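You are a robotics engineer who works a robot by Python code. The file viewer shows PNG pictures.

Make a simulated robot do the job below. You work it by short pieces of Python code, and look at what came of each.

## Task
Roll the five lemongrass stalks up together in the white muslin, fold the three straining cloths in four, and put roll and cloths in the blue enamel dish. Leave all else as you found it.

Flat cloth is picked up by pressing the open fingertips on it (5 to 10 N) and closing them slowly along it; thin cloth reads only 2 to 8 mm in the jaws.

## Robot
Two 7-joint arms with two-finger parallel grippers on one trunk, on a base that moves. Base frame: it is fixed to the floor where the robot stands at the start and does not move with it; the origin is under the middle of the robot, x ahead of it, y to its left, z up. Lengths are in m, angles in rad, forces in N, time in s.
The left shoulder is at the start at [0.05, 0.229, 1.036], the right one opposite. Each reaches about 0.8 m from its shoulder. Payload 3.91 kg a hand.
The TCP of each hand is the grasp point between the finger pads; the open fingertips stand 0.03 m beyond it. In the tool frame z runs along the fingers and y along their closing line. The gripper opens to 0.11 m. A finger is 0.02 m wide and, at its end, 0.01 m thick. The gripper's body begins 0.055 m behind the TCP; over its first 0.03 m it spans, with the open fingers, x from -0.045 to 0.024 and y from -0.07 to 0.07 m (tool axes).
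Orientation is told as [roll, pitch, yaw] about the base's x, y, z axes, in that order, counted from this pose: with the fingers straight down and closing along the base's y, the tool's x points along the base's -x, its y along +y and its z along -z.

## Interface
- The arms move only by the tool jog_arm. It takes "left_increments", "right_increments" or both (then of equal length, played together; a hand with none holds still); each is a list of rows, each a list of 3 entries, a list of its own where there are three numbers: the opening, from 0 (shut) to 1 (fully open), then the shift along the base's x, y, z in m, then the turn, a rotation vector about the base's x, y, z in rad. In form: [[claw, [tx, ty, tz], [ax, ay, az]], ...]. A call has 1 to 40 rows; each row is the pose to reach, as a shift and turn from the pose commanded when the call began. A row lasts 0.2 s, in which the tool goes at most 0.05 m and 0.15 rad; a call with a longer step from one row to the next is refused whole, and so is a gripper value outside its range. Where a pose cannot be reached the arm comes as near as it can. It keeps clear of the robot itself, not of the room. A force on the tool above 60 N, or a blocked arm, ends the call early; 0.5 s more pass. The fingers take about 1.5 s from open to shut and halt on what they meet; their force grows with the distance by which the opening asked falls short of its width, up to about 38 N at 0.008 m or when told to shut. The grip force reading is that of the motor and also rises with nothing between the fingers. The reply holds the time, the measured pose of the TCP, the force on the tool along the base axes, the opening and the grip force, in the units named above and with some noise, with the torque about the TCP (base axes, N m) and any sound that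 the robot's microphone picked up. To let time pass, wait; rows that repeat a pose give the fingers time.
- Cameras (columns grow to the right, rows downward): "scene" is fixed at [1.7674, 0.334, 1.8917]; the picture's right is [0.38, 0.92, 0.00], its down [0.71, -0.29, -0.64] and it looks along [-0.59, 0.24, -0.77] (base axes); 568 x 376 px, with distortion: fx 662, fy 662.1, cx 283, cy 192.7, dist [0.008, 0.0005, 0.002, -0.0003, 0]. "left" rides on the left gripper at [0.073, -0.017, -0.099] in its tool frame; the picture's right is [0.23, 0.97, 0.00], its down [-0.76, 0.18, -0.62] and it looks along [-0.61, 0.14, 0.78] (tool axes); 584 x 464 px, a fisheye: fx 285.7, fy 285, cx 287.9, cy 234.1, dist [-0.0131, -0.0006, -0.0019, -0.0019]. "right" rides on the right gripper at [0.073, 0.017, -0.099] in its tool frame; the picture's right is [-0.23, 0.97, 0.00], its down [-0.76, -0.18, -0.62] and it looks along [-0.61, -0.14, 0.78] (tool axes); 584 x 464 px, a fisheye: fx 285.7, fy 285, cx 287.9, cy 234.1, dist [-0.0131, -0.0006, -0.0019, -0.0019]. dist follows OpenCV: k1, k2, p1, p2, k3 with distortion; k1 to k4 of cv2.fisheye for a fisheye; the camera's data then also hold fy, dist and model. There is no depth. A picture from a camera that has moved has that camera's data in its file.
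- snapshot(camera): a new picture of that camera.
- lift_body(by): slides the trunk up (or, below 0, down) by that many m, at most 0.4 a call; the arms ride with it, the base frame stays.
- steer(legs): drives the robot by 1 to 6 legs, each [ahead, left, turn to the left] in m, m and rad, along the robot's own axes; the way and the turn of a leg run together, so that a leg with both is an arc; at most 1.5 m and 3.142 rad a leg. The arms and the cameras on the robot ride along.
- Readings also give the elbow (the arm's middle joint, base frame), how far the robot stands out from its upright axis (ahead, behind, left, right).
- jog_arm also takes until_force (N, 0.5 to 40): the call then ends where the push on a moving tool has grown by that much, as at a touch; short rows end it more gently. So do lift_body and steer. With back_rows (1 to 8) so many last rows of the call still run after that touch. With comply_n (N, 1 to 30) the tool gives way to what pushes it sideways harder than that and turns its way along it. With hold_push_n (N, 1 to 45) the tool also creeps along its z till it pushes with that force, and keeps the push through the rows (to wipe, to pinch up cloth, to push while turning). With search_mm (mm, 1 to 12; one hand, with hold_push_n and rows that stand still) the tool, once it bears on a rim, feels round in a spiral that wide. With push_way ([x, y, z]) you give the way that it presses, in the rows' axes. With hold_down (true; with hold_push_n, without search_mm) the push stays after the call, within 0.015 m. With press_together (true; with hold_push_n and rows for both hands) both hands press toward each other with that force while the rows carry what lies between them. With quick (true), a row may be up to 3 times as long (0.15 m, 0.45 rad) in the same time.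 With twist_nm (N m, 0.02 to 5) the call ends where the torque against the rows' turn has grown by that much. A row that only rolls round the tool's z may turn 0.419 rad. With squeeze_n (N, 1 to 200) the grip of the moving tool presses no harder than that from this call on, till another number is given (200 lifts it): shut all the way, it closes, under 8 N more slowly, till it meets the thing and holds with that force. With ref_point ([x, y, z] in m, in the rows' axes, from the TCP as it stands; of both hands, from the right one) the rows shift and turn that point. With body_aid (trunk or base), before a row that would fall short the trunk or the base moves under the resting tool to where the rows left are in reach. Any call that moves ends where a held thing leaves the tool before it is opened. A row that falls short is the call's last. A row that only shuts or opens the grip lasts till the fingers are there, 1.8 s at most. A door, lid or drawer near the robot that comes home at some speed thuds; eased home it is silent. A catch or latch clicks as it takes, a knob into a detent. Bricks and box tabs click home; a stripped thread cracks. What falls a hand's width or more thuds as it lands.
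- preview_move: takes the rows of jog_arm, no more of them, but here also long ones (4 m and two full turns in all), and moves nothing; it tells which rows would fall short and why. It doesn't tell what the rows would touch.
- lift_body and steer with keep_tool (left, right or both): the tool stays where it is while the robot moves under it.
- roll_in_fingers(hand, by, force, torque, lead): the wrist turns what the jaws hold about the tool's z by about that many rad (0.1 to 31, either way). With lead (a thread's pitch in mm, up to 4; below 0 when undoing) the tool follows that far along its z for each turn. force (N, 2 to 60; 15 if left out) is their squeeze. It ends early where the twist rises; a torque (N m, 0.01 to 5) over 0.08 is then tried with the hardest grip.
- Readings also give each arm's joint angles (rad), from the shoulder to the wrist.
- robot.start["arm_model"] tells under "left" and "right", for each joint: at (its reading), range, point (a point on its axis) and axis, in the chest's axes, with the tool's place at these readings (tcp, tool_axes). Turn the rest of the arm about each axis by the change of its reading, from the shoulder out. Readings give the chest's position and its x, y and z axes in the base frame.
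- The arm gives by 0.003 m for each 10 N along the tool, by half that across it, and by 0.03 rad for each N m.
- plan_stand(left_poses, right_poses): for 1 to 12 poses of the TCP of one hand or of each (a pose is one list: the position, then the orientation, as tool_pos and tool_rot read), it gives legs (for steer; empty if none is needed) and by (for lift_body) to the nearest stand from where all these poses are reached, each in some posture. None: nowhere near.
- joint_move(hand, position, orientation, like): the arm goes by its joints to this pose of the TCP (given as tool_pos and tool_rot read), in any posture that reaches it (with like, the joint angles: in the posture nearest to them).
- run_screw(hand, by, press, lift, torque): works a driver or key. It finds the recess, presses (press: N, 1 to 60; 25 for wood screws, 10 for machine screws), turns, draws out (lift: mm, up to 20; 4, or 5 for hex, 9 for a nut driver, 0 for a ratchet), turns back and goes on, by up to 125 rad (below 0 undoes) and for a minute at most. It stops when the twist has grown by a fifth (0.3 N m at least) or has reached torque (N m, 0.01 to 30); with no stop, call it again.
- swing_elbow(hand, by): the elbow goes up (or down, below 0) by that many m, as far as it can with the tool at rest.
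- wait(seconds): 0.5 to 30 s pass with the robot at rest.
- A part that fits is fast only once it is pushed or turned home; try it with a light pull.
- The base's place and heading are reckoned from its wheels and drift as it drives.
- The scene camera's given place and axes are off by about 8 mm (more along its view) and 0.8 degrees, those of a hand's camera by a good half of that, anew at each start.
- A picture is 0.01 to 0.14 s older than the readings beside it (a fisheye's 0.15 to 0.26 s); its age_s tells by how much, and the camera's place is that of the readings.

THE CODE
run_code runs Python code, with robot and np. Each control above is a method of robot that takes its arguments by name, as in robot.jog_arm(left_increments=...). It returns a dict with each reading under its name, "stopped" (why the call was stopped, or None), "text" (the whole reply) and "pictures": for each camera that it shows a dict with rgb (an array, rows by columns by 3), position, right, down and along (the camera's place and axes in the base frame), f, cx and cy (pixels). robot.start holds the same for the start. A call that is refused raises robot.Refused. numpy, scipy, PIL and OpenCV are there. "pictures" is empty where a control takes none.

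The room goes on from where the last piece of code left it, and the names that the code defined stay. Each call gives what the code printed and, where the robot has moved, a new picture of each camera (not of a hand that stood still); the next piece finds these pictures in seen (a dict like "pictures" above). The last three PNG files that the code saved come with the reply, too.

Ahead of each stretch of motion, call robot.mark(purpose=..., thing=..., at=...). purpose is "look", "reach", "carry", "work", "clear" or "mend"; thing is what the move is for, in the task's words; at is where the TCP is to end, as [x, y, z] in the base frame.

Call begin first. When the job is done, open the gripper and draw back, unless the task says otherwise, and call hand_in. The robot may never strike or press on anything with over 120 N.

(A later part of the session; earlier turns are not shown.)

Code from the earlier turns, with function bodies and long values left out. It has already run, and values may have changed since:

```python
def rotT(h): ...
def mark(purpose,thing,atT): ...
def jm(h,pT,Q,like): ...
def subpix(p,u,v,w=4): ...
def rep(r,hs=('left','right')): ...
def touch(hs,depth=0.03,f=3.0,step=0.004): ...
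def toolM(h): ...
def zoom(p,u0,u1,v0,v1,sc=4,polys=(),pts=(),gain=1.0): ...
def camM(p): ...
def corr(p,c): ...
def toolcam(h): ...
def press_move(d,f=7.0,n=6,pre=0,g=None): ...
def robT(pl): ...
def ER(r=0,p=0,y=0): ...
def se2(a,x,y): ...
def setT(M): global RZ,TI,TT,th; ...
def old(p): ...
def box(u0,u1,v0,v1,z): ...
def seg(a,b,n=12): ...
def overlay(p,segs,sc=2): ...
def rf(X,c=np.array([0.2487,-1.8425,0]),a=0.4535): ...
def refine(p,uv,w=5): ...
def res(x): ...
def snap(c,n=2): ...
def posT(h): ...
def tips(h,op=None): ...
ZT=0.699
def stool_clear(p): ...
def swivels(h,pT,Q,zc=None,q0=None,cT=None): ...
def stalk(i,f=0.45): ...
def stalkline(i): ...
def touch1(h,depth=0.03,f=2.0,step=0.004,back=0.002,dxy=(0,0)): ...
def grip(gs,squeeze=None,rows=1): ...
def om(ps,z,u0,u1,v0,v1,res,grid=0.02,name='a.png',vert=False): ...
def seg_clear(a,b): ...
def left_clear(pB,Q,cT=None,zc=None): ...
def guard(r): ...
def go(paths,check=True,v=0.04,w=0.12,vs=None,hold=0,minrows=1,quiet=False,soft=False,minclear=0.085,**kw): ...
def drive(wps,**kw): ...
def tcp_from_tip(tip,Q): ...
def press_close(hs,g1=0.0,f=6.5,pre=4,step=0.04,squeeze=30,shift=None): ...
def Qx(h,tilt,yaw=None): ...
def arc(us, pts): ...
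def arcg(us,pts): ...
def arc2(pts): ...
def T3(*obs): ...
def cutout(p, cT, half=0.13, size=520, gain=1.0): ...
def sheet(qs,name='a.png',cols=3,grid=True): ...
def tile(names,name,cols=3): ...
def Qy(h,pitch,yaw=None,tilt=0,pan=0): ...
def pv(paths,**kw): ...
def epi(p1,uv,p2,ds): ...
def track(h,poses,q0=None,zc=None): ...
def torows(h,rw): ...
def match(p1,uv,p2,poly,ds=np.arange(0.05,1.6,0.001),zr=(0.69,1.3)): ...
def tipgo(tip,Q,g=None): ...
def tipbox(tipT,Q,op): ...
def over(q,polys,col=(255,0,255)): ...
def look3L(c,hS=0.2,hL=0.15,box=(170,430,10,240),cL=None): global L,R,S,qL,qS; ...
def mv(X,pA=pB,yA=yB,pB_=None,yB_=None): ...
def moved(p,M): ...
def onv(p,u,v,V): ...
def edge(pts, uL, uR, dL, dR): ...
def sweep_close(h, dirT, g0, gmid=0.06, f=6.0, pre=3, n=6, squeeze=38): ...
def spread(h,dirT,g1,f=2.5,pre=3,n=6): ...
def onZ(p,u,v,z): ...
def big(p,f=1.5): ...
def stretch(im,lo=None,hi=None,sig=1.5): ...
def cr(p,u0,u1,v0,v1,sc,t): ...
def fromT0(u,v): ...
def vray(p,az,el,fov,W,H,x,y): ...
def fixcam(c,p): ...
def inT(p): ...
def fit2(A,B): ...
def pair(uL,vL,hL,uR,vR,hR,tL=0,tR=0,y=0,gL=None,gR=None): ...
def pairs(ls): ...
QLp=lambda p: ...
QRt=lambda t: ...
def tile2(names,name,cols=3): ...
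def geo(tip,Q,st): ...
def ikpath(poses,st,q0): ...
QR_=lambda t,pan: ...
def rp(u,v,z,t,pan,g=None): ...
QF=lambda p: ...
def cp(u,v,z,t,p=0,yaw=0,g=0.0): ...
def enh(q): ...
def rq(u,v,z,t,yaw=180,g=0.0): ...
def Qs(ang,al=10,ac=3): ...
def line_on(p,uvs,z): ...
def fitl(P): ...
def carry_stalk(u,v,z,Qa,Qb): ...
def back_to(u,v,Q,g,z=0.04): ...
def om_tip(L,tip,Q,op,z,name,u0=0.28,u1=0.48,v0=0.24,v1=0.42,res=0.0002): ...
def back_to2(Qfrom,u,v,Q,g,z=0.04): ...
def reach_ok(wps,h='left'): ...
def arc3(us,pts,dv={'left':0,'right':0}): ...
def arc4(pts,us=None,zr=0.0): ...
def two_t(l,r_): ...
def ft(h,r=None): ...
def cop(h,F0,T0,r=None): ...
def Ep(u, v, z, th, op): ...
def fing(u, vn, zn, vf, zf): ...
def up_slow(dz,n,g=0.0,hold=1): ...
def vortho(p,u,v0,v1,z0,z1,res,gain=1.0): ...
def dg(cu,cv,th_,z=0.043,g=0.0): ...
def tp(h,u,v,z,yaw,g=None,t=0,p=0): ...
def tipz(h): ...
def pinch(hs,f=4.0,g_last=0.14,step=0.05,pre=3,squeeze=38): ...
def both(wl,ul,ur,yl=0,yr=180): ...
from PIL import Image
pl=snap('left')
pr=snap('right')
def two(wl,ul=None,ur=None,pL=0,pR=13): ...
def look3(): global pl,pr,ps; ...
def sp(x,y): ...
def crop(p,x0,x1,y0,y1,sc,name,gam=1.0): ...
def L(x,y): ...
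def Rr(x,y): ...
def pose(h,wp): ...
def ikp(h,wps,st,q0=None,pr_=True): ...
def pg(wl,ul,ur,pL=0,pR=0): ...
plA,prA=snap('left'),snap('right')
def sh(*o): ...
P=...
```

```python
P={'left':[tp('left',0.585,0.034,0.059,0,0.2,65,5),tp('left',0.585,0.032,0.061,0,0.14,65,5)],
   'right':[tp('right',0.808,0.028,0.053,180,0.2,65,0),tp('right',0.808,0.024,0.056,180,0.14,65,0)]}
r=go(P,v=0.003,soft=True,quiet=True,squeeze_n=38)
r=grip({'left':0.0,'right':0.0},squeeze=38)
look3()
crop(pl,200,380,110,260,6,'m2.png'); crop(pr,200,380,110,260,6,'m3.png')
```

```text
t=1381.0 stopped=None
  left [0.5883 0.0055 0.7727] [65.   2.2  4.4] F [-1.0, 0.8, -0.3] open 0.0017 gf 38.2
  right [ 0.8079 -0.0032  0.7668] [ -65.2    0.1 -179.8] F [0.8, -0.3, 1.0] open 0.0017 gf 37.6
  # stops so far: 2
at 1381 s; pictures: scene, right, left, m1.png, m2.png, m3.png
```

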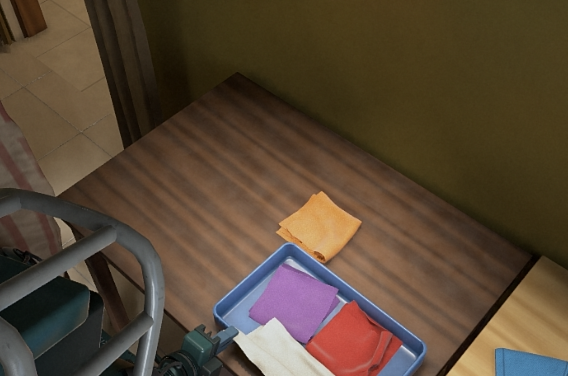

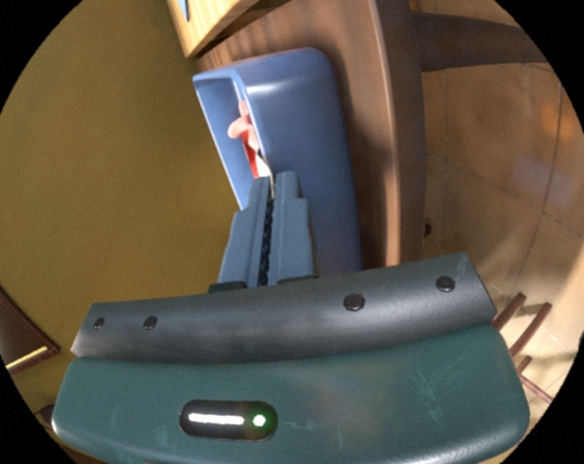

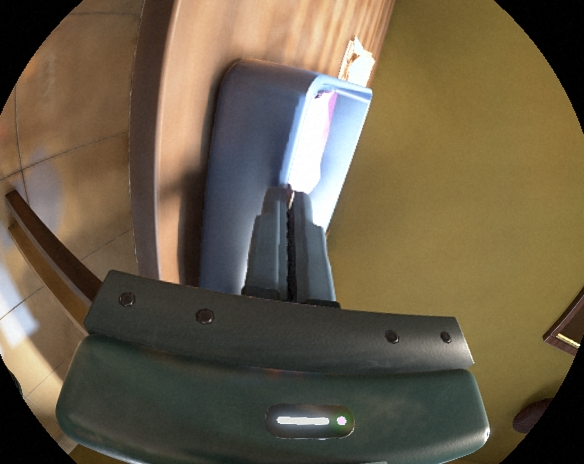

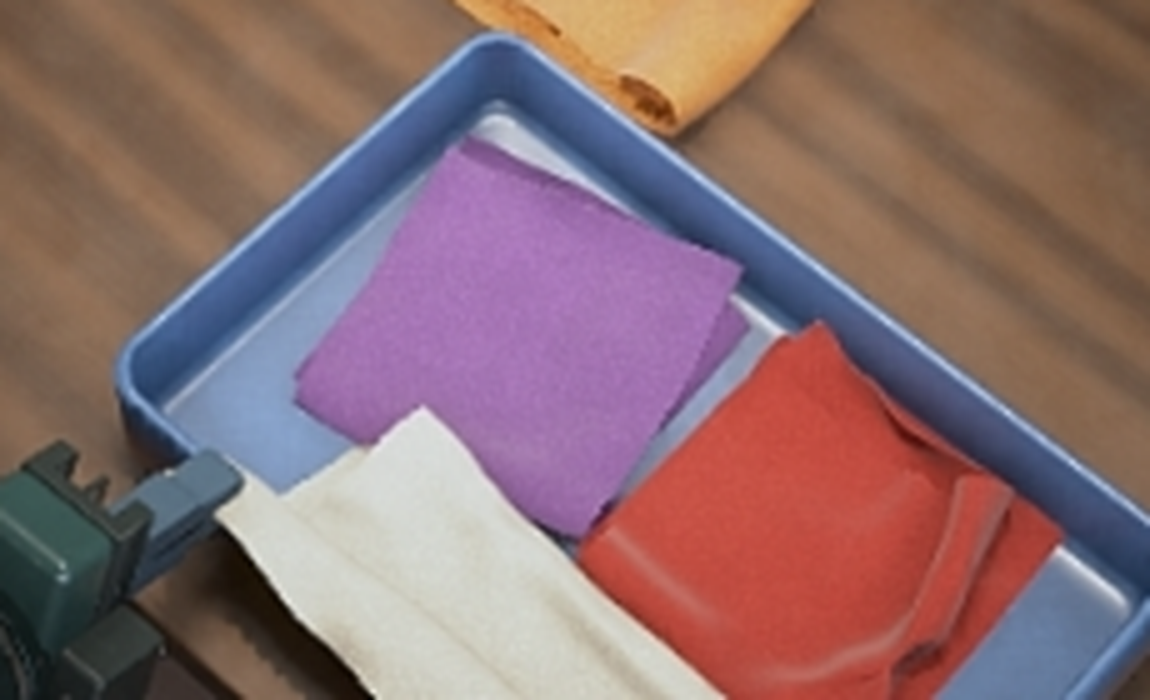

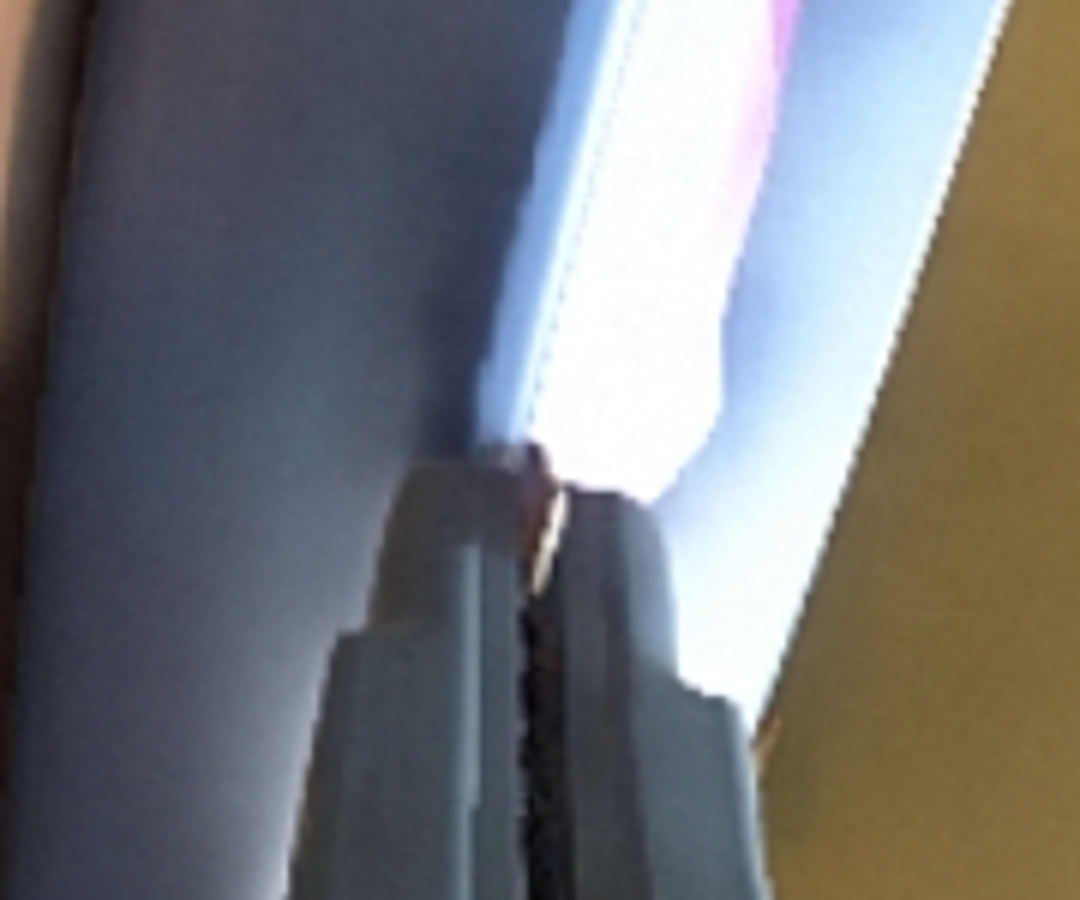

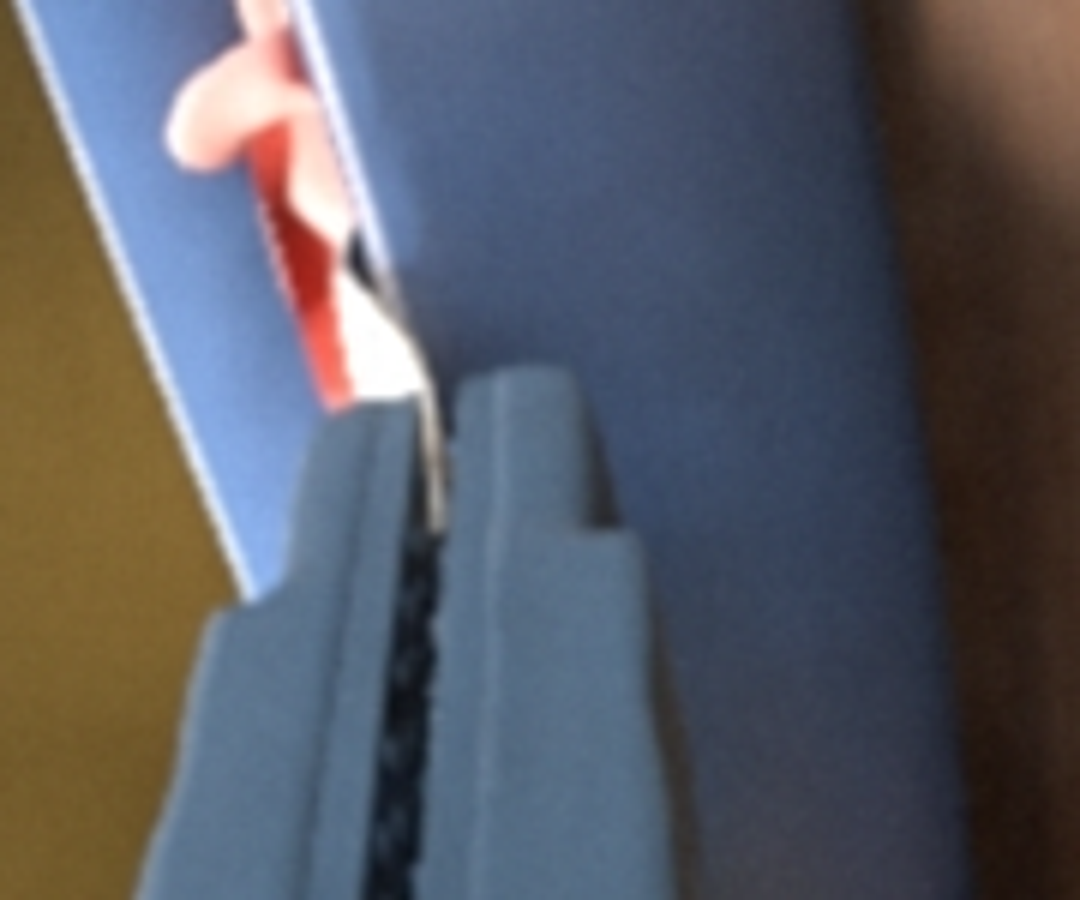

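```python
mark('work','white muslin',[0.597,0.09,ZT+0.10])
def pg2(wl):
    return {'left':[tp('left',ul,v,zl+0.005,0,g,t,pL) for ul,ur,v,zl,zr,t,pL,g in wl],'right':[tp('right',ur,v,zr,180,g,t,0) for ul,ur,v,zl,zr,t,pL,g in wl]}
P=pg2([(0.586,0.809,0.036,0.067,0.072,52,5,0),(0.590,0.813,0.058,0.073,0.081,27,3,0),(0.596,0.819,0.090,0.069,0.077,2,0,0)])
pv(P)
r=go(P,v=0.010,w=0.10)
look3()
```

```text
11 rows; clear 0.10874488737573763 | every row is in reach
t=1384.1 stopped=None
  left [0.5956 0.0882 0.8033] [ 2.2 -0.1  0.1] F [-0.3, -0.4, -0.9] open 0.0017 gf 38.6
  right [0.8191 0.0883 0.807 ] [  -2.1    0.1 -179.8] F [1.0, -0.5, 0.3] open 0.0017 gf 37.7
  # stops so far: 2
  elbows [ 0.3623 -0.1074  1.007 ] [ 1.0817 -0.0744  1.006 ]
at 1384 s; pictures: scene, right, left, m1.png, m2.png, m3.png
```

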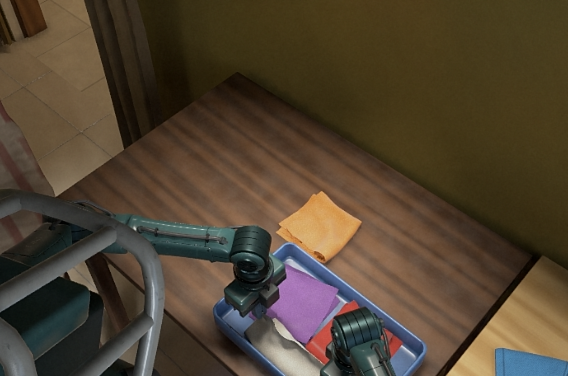

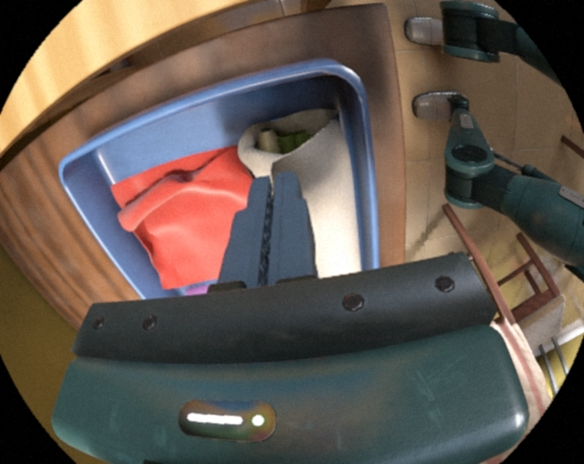

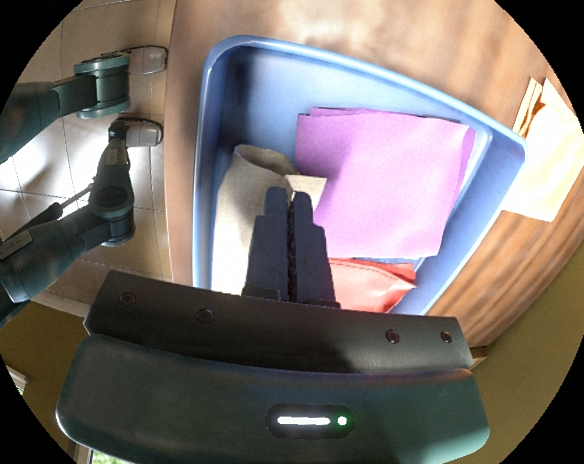

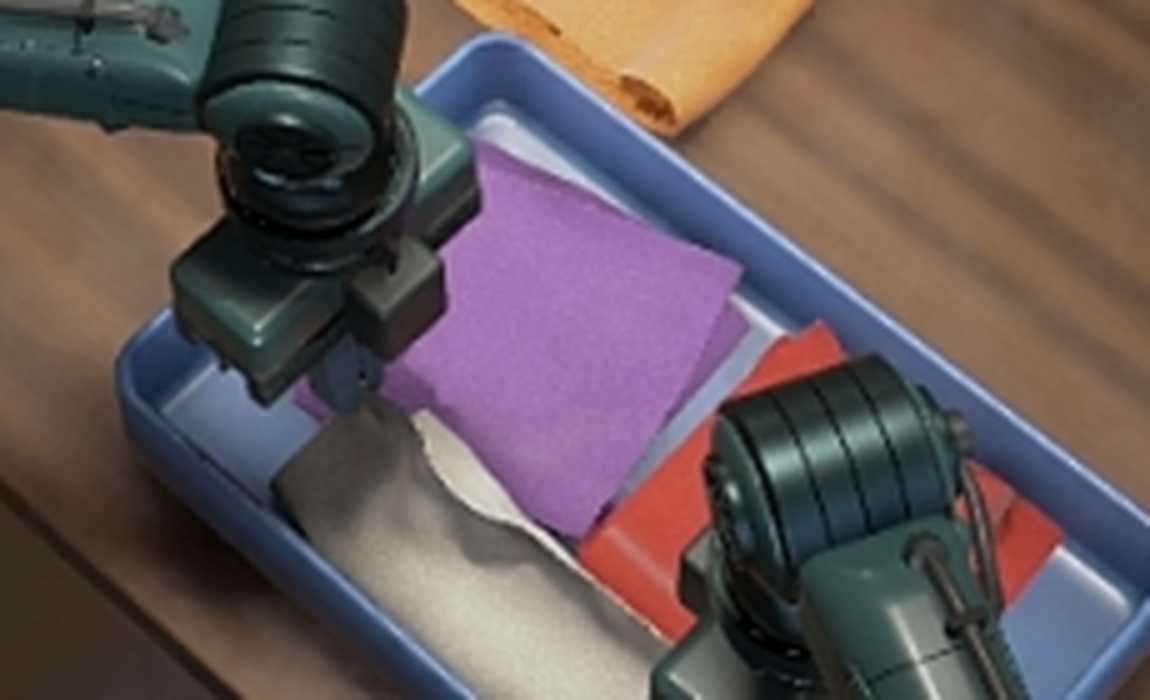

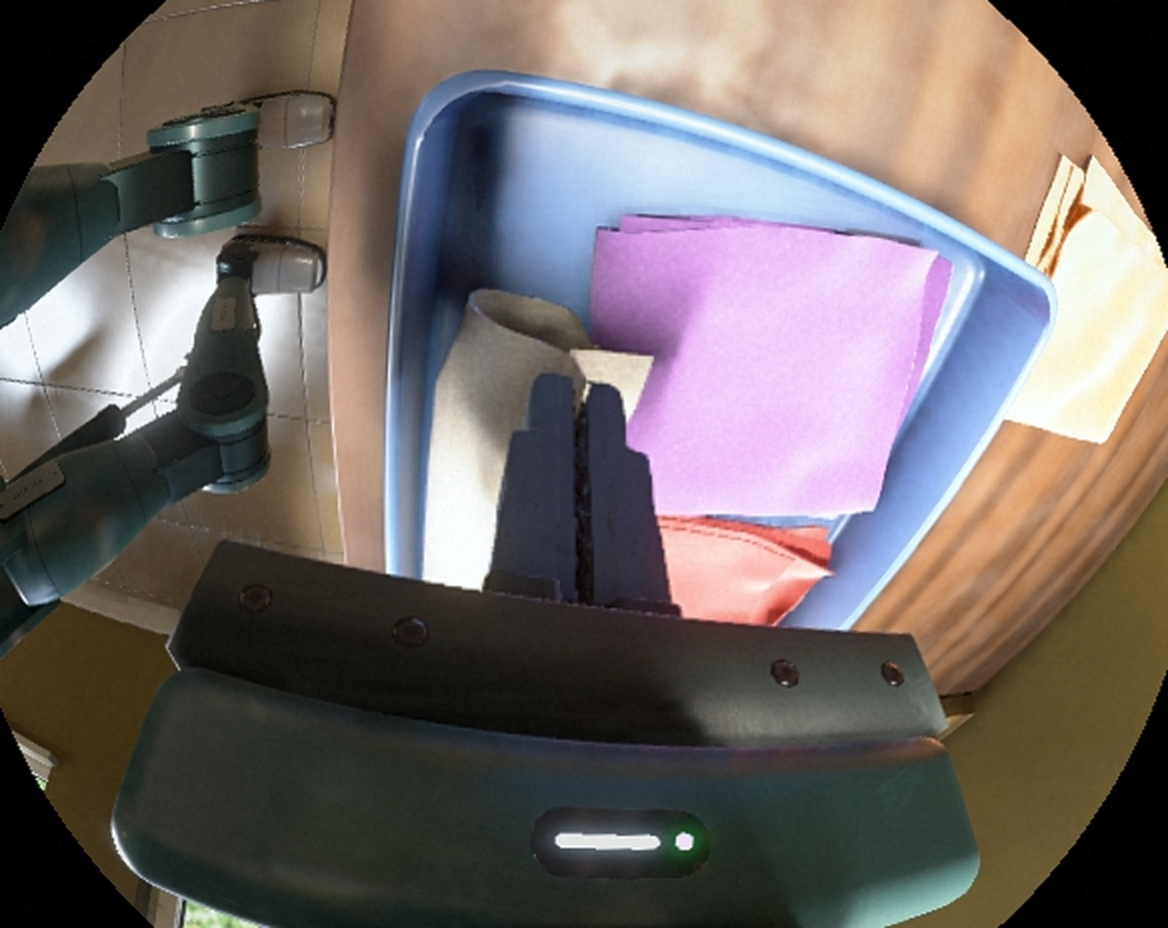

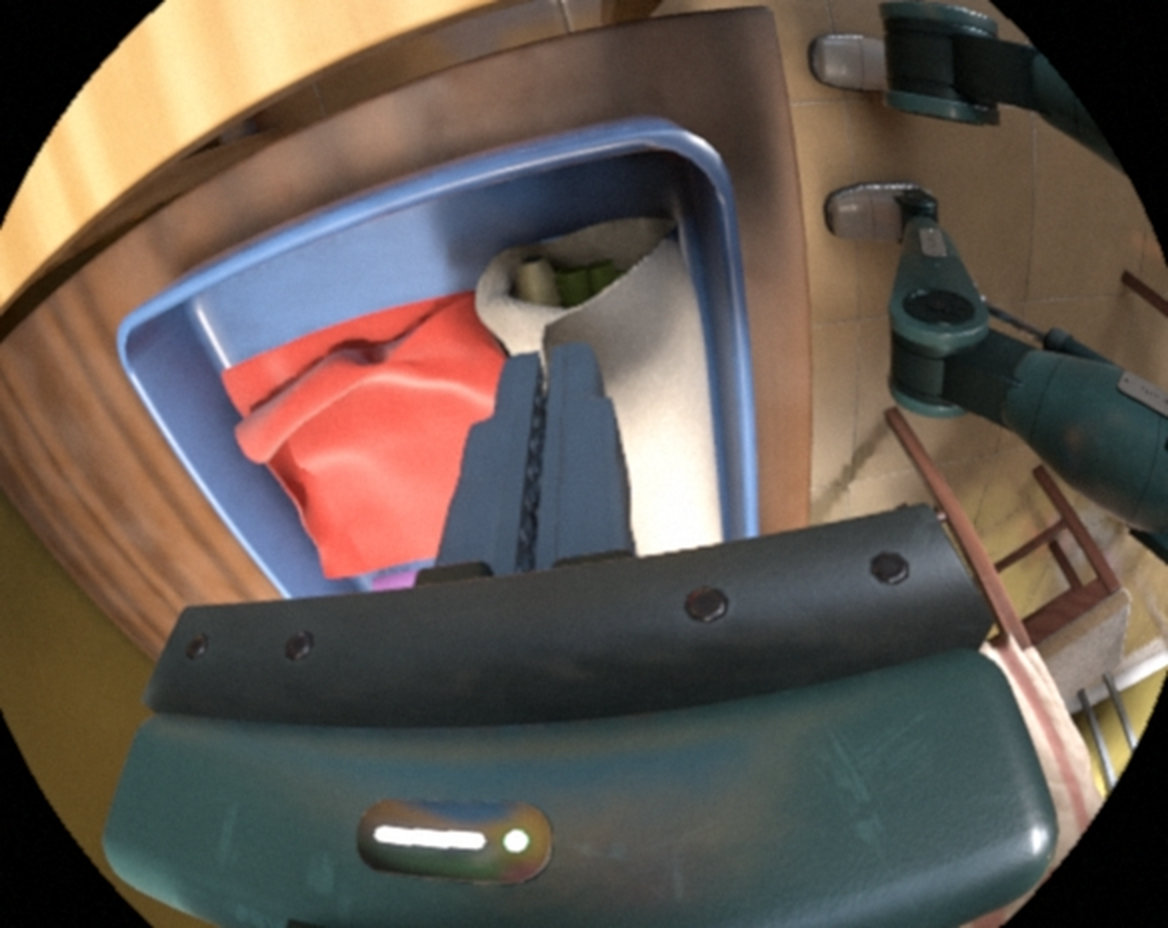

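```python
mark('work','white muslin',[0.599,0.145,ZT+0.07])
P=pg2([(0.598,0.821,0.120,0.060,0.066,-4,0,0),(0.599,0.822,0.143,0.042,0.045,-9,0,0)])
pv(P)
r=go(P,v=0.010,w=0.08)
look3()
om([pl,pr],0.02+ZT,0.54,0.86,0.02,0.18,0.0003,0.02,'m1.png',vert=True)
crop(pl,210,400,120,250,7,'m2.png',0.9); crop(pr,200,390,90,220,7,'m3.png',0.7)
```

```text
2 rows; clear 0.19540180538471455 | every row is in reach
t=1386.3 stopped=None
  left [0.5989 0.148  0.7749] [-8.9  0.2 -0.3] F [-0.4, -0.4, -0.8] open 0.0017 gf 37.8
  right [0.8218 0.1479 0.7739] [  8.9   0.  179.8] F [0.9, 0.1, 0.5] open 0.0017 gf 37.9
  # stops so far: 2
  elbows [ 0.4291 -0.0657  1.0119] [ 1.0176 -0.0504  1.0159]
at 1386 s; pictures: scene, right, left, m1.png, m2.png, m3.png
```

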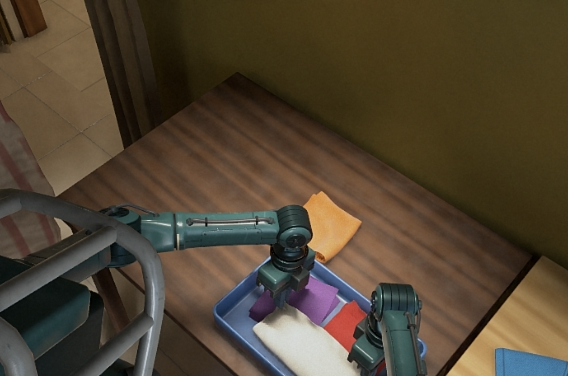

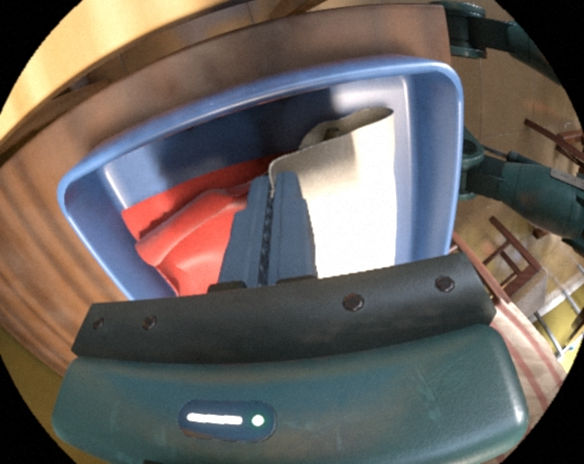

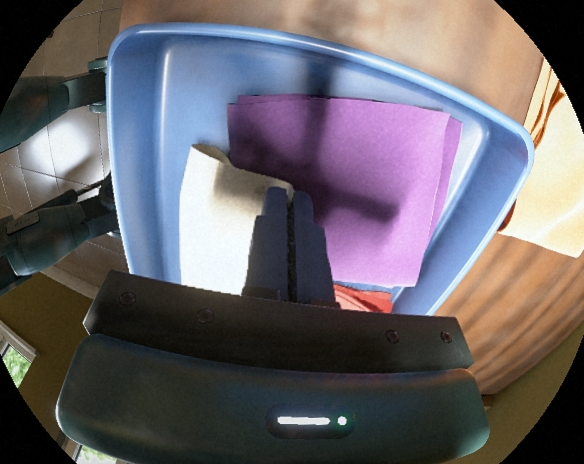

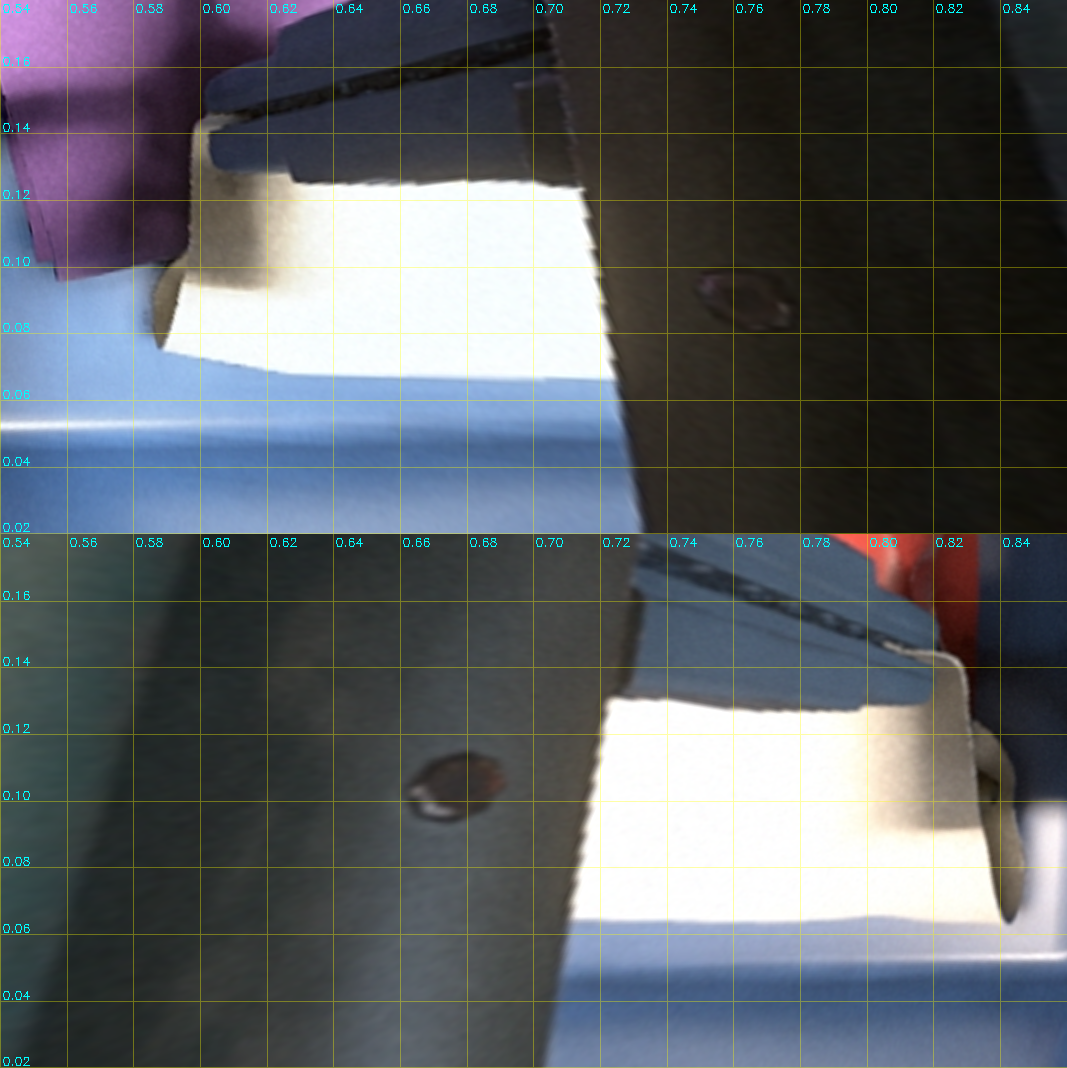

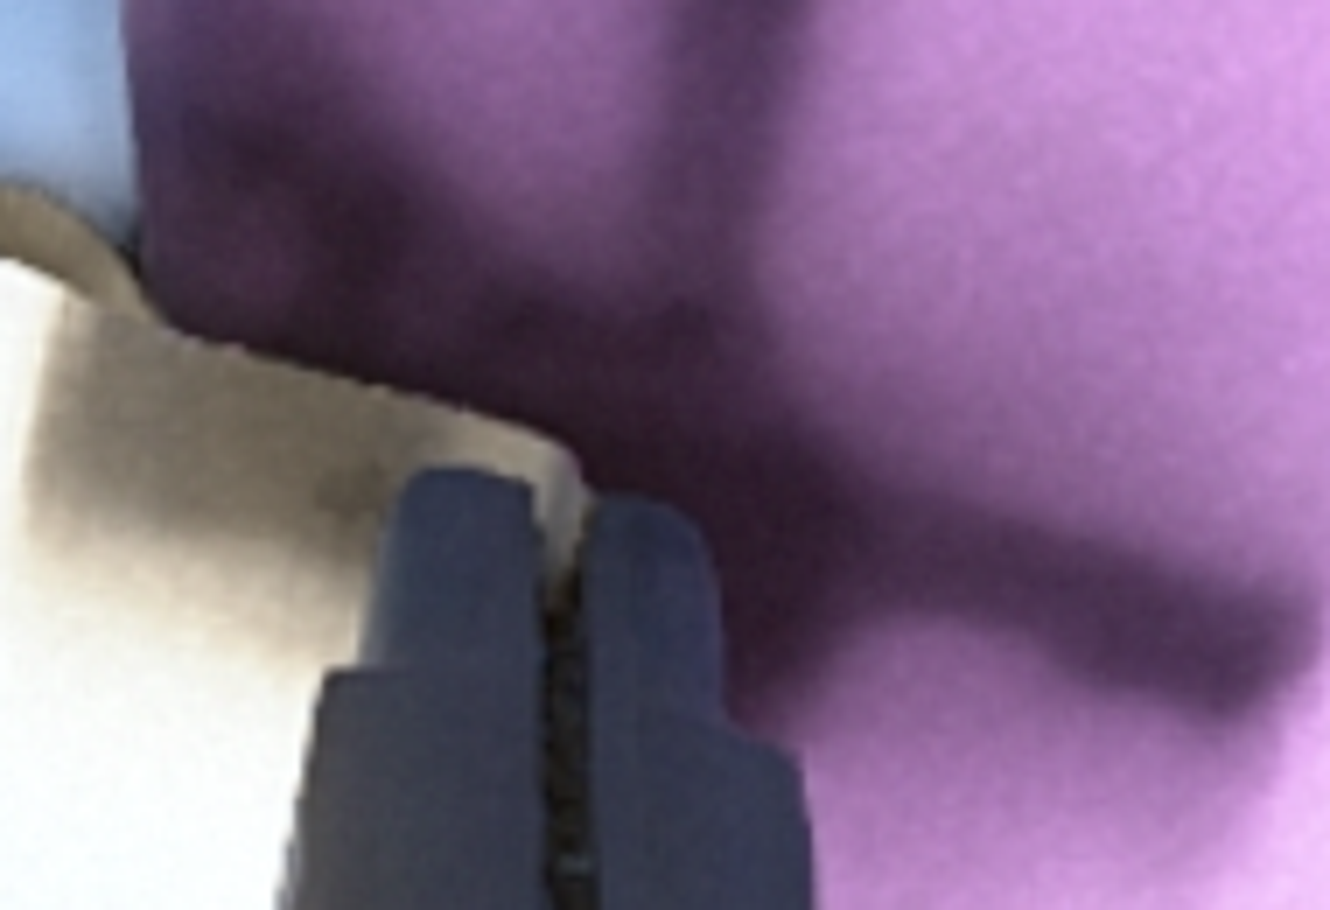

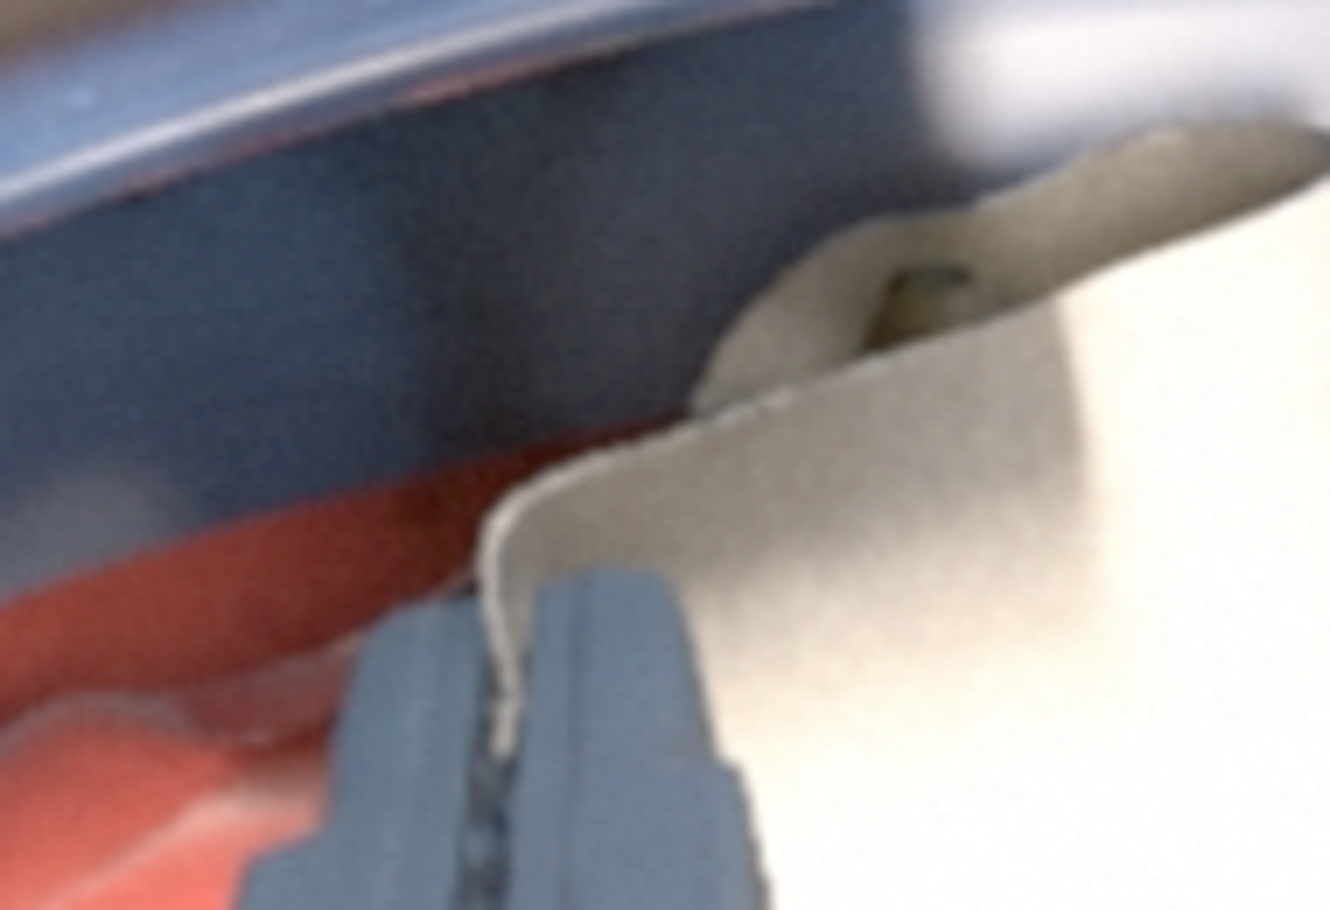

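```python
mark('mend','white muslin',[0.592,-0.005,ZT+0.075])
P={'left':[tp('left',0.598,0.118,0.064,0,0,-4,0),tp('left',0.597,0.088,0.077,0,0,4,0),tp('left',0.596,0.055,0.084,0,0,28,3),tp('left',0.595,0.030,0.076,0,0,52,5),tp('left',0.595,0.019,0.062,0,0,65,5)],
   'right':[tp('right',0.821,0.118,0.064,180,0,-4,0),tp('right',0.820,0.088,0.076,180,0,4,0),tp('right',0.819,0.055,0.080,180,0,28,0),tp('right',0.818,0.032,0.072,180,0,52,0),tp('right',0.818,0.021,0.057,180,0,65,0)]}
pv(P)
P1={h:w[:3] for h,w in P.items()}; P2={h:w[3:] for h,w in P.items()}
r=go(P1,v=0.014,w=0.11)
look3()
```

```text
12 rows; clear 0.11536265361541204 | every row is in reach
t=1388.9 stopped=None
  left [0.5974 0.041  0.809 ] [27.5  2.5  1.3] F [-0.5, 0.1, -1.2] open 0.0017 gf 37.9
  right [0.8192 0.0408 0.8052] [ -27.8    0.1 -179.9] F [1.0, 0.0, 0.7] open 0.0017 gf 38.0
  # stops so far: 2
  elbows [ 0.3262 -0.1518  0.9979] [ 1.1182 -0.1095  0.9862]
at 1389 s; pictures: scene, right, left, m1.png, m2.png, m3.png
```

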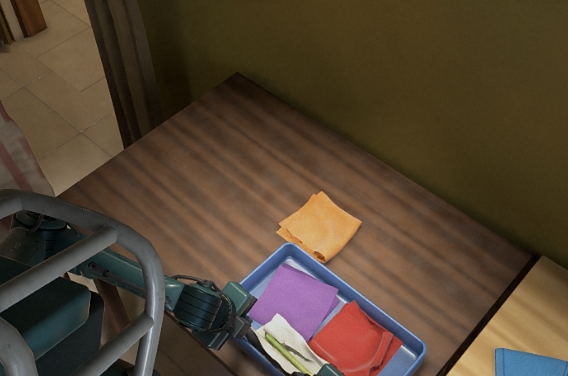

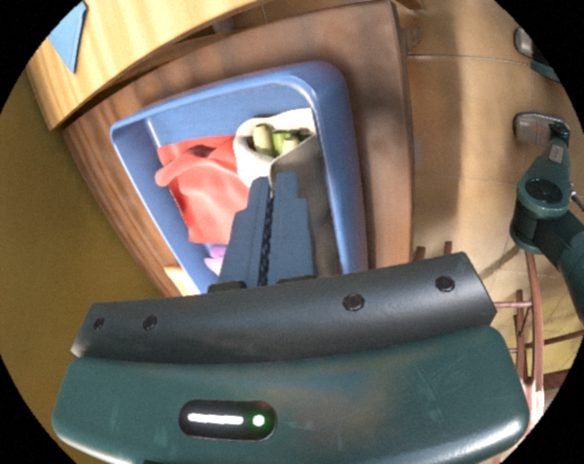

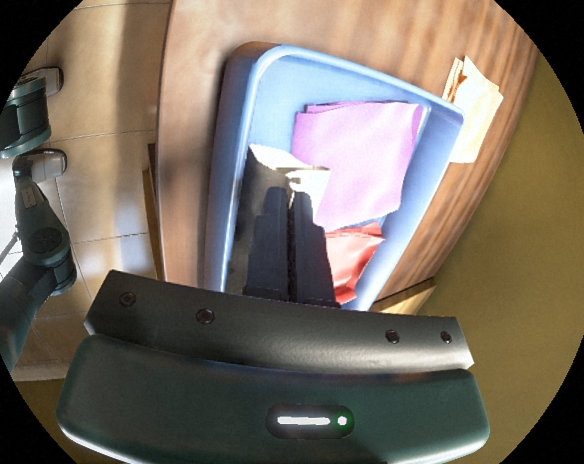

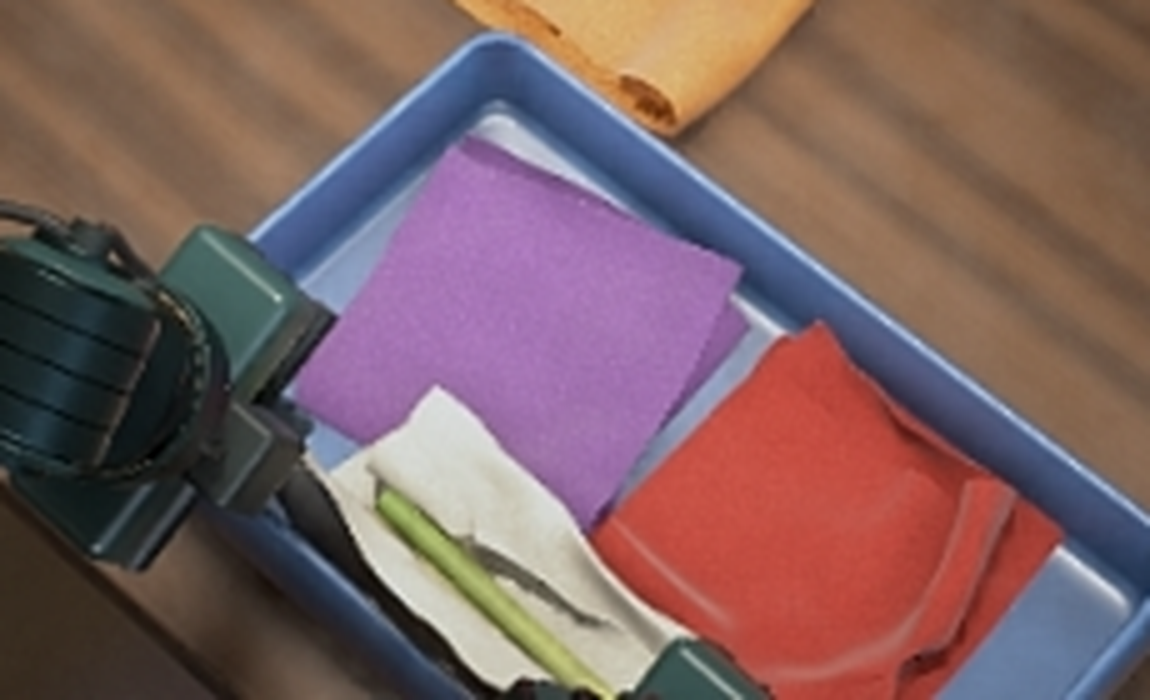

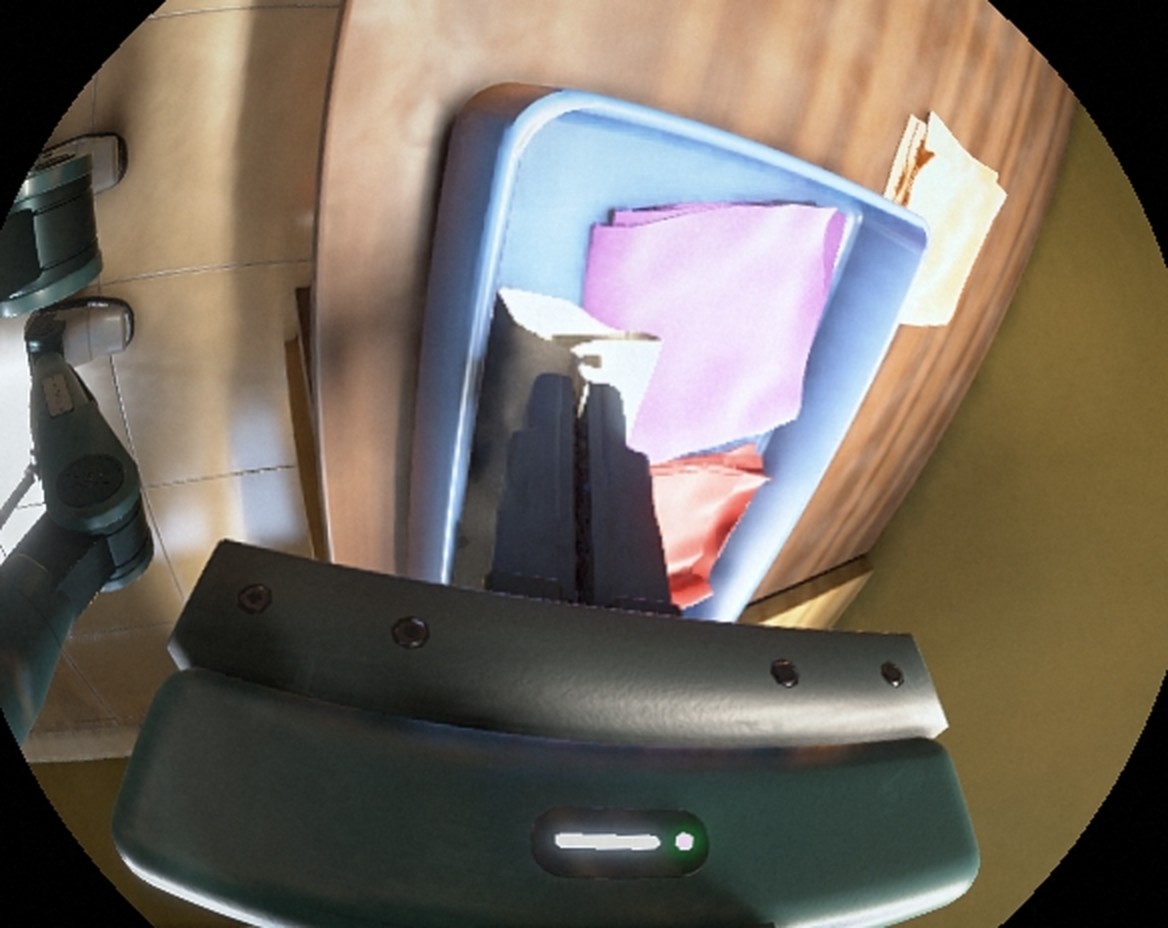

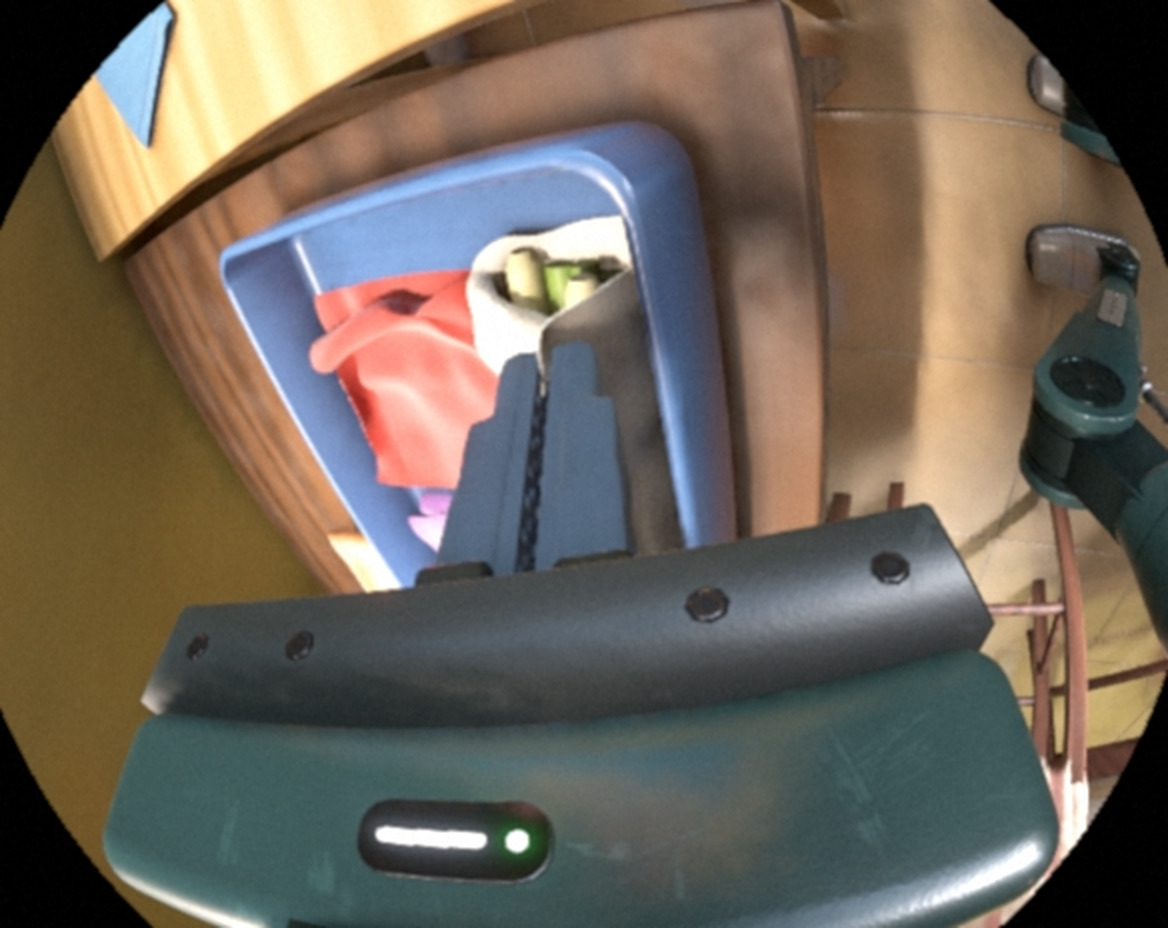

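```python
r=go(P2,v=0.012,w=0.11)
look3()
ps=snap('scene',4)
Image.fromarray(np.clip((ps['rgb'][296:376,220:350]/255.)**1.6*255*1.3,0,255).astype(np.uint8)).resize((1300,800),Image.BICUBIC).save('m1.png')
```

```text
t=1390.9 stopped=None
  left [ 0.5978 -0.0082  0.7741] [65.3  2.   4.5] F [-0.4, 0.4, -0.8] open 0.0017 gf 38.4
  right [ 0.8173 -0.0062  0.7682] [-64.9  -0.1 179.9] F [1.0, -0.6, 0.3] open 0.0017 gf 37.5
  # stops so far: 2
  elbows [ 0.3325 -0.2182  0.9509] [ 1.1078 -0.1611  0.9381]
at 1391 s; pictures: scene, right, left, m2.png, m3.png, m1.png
```

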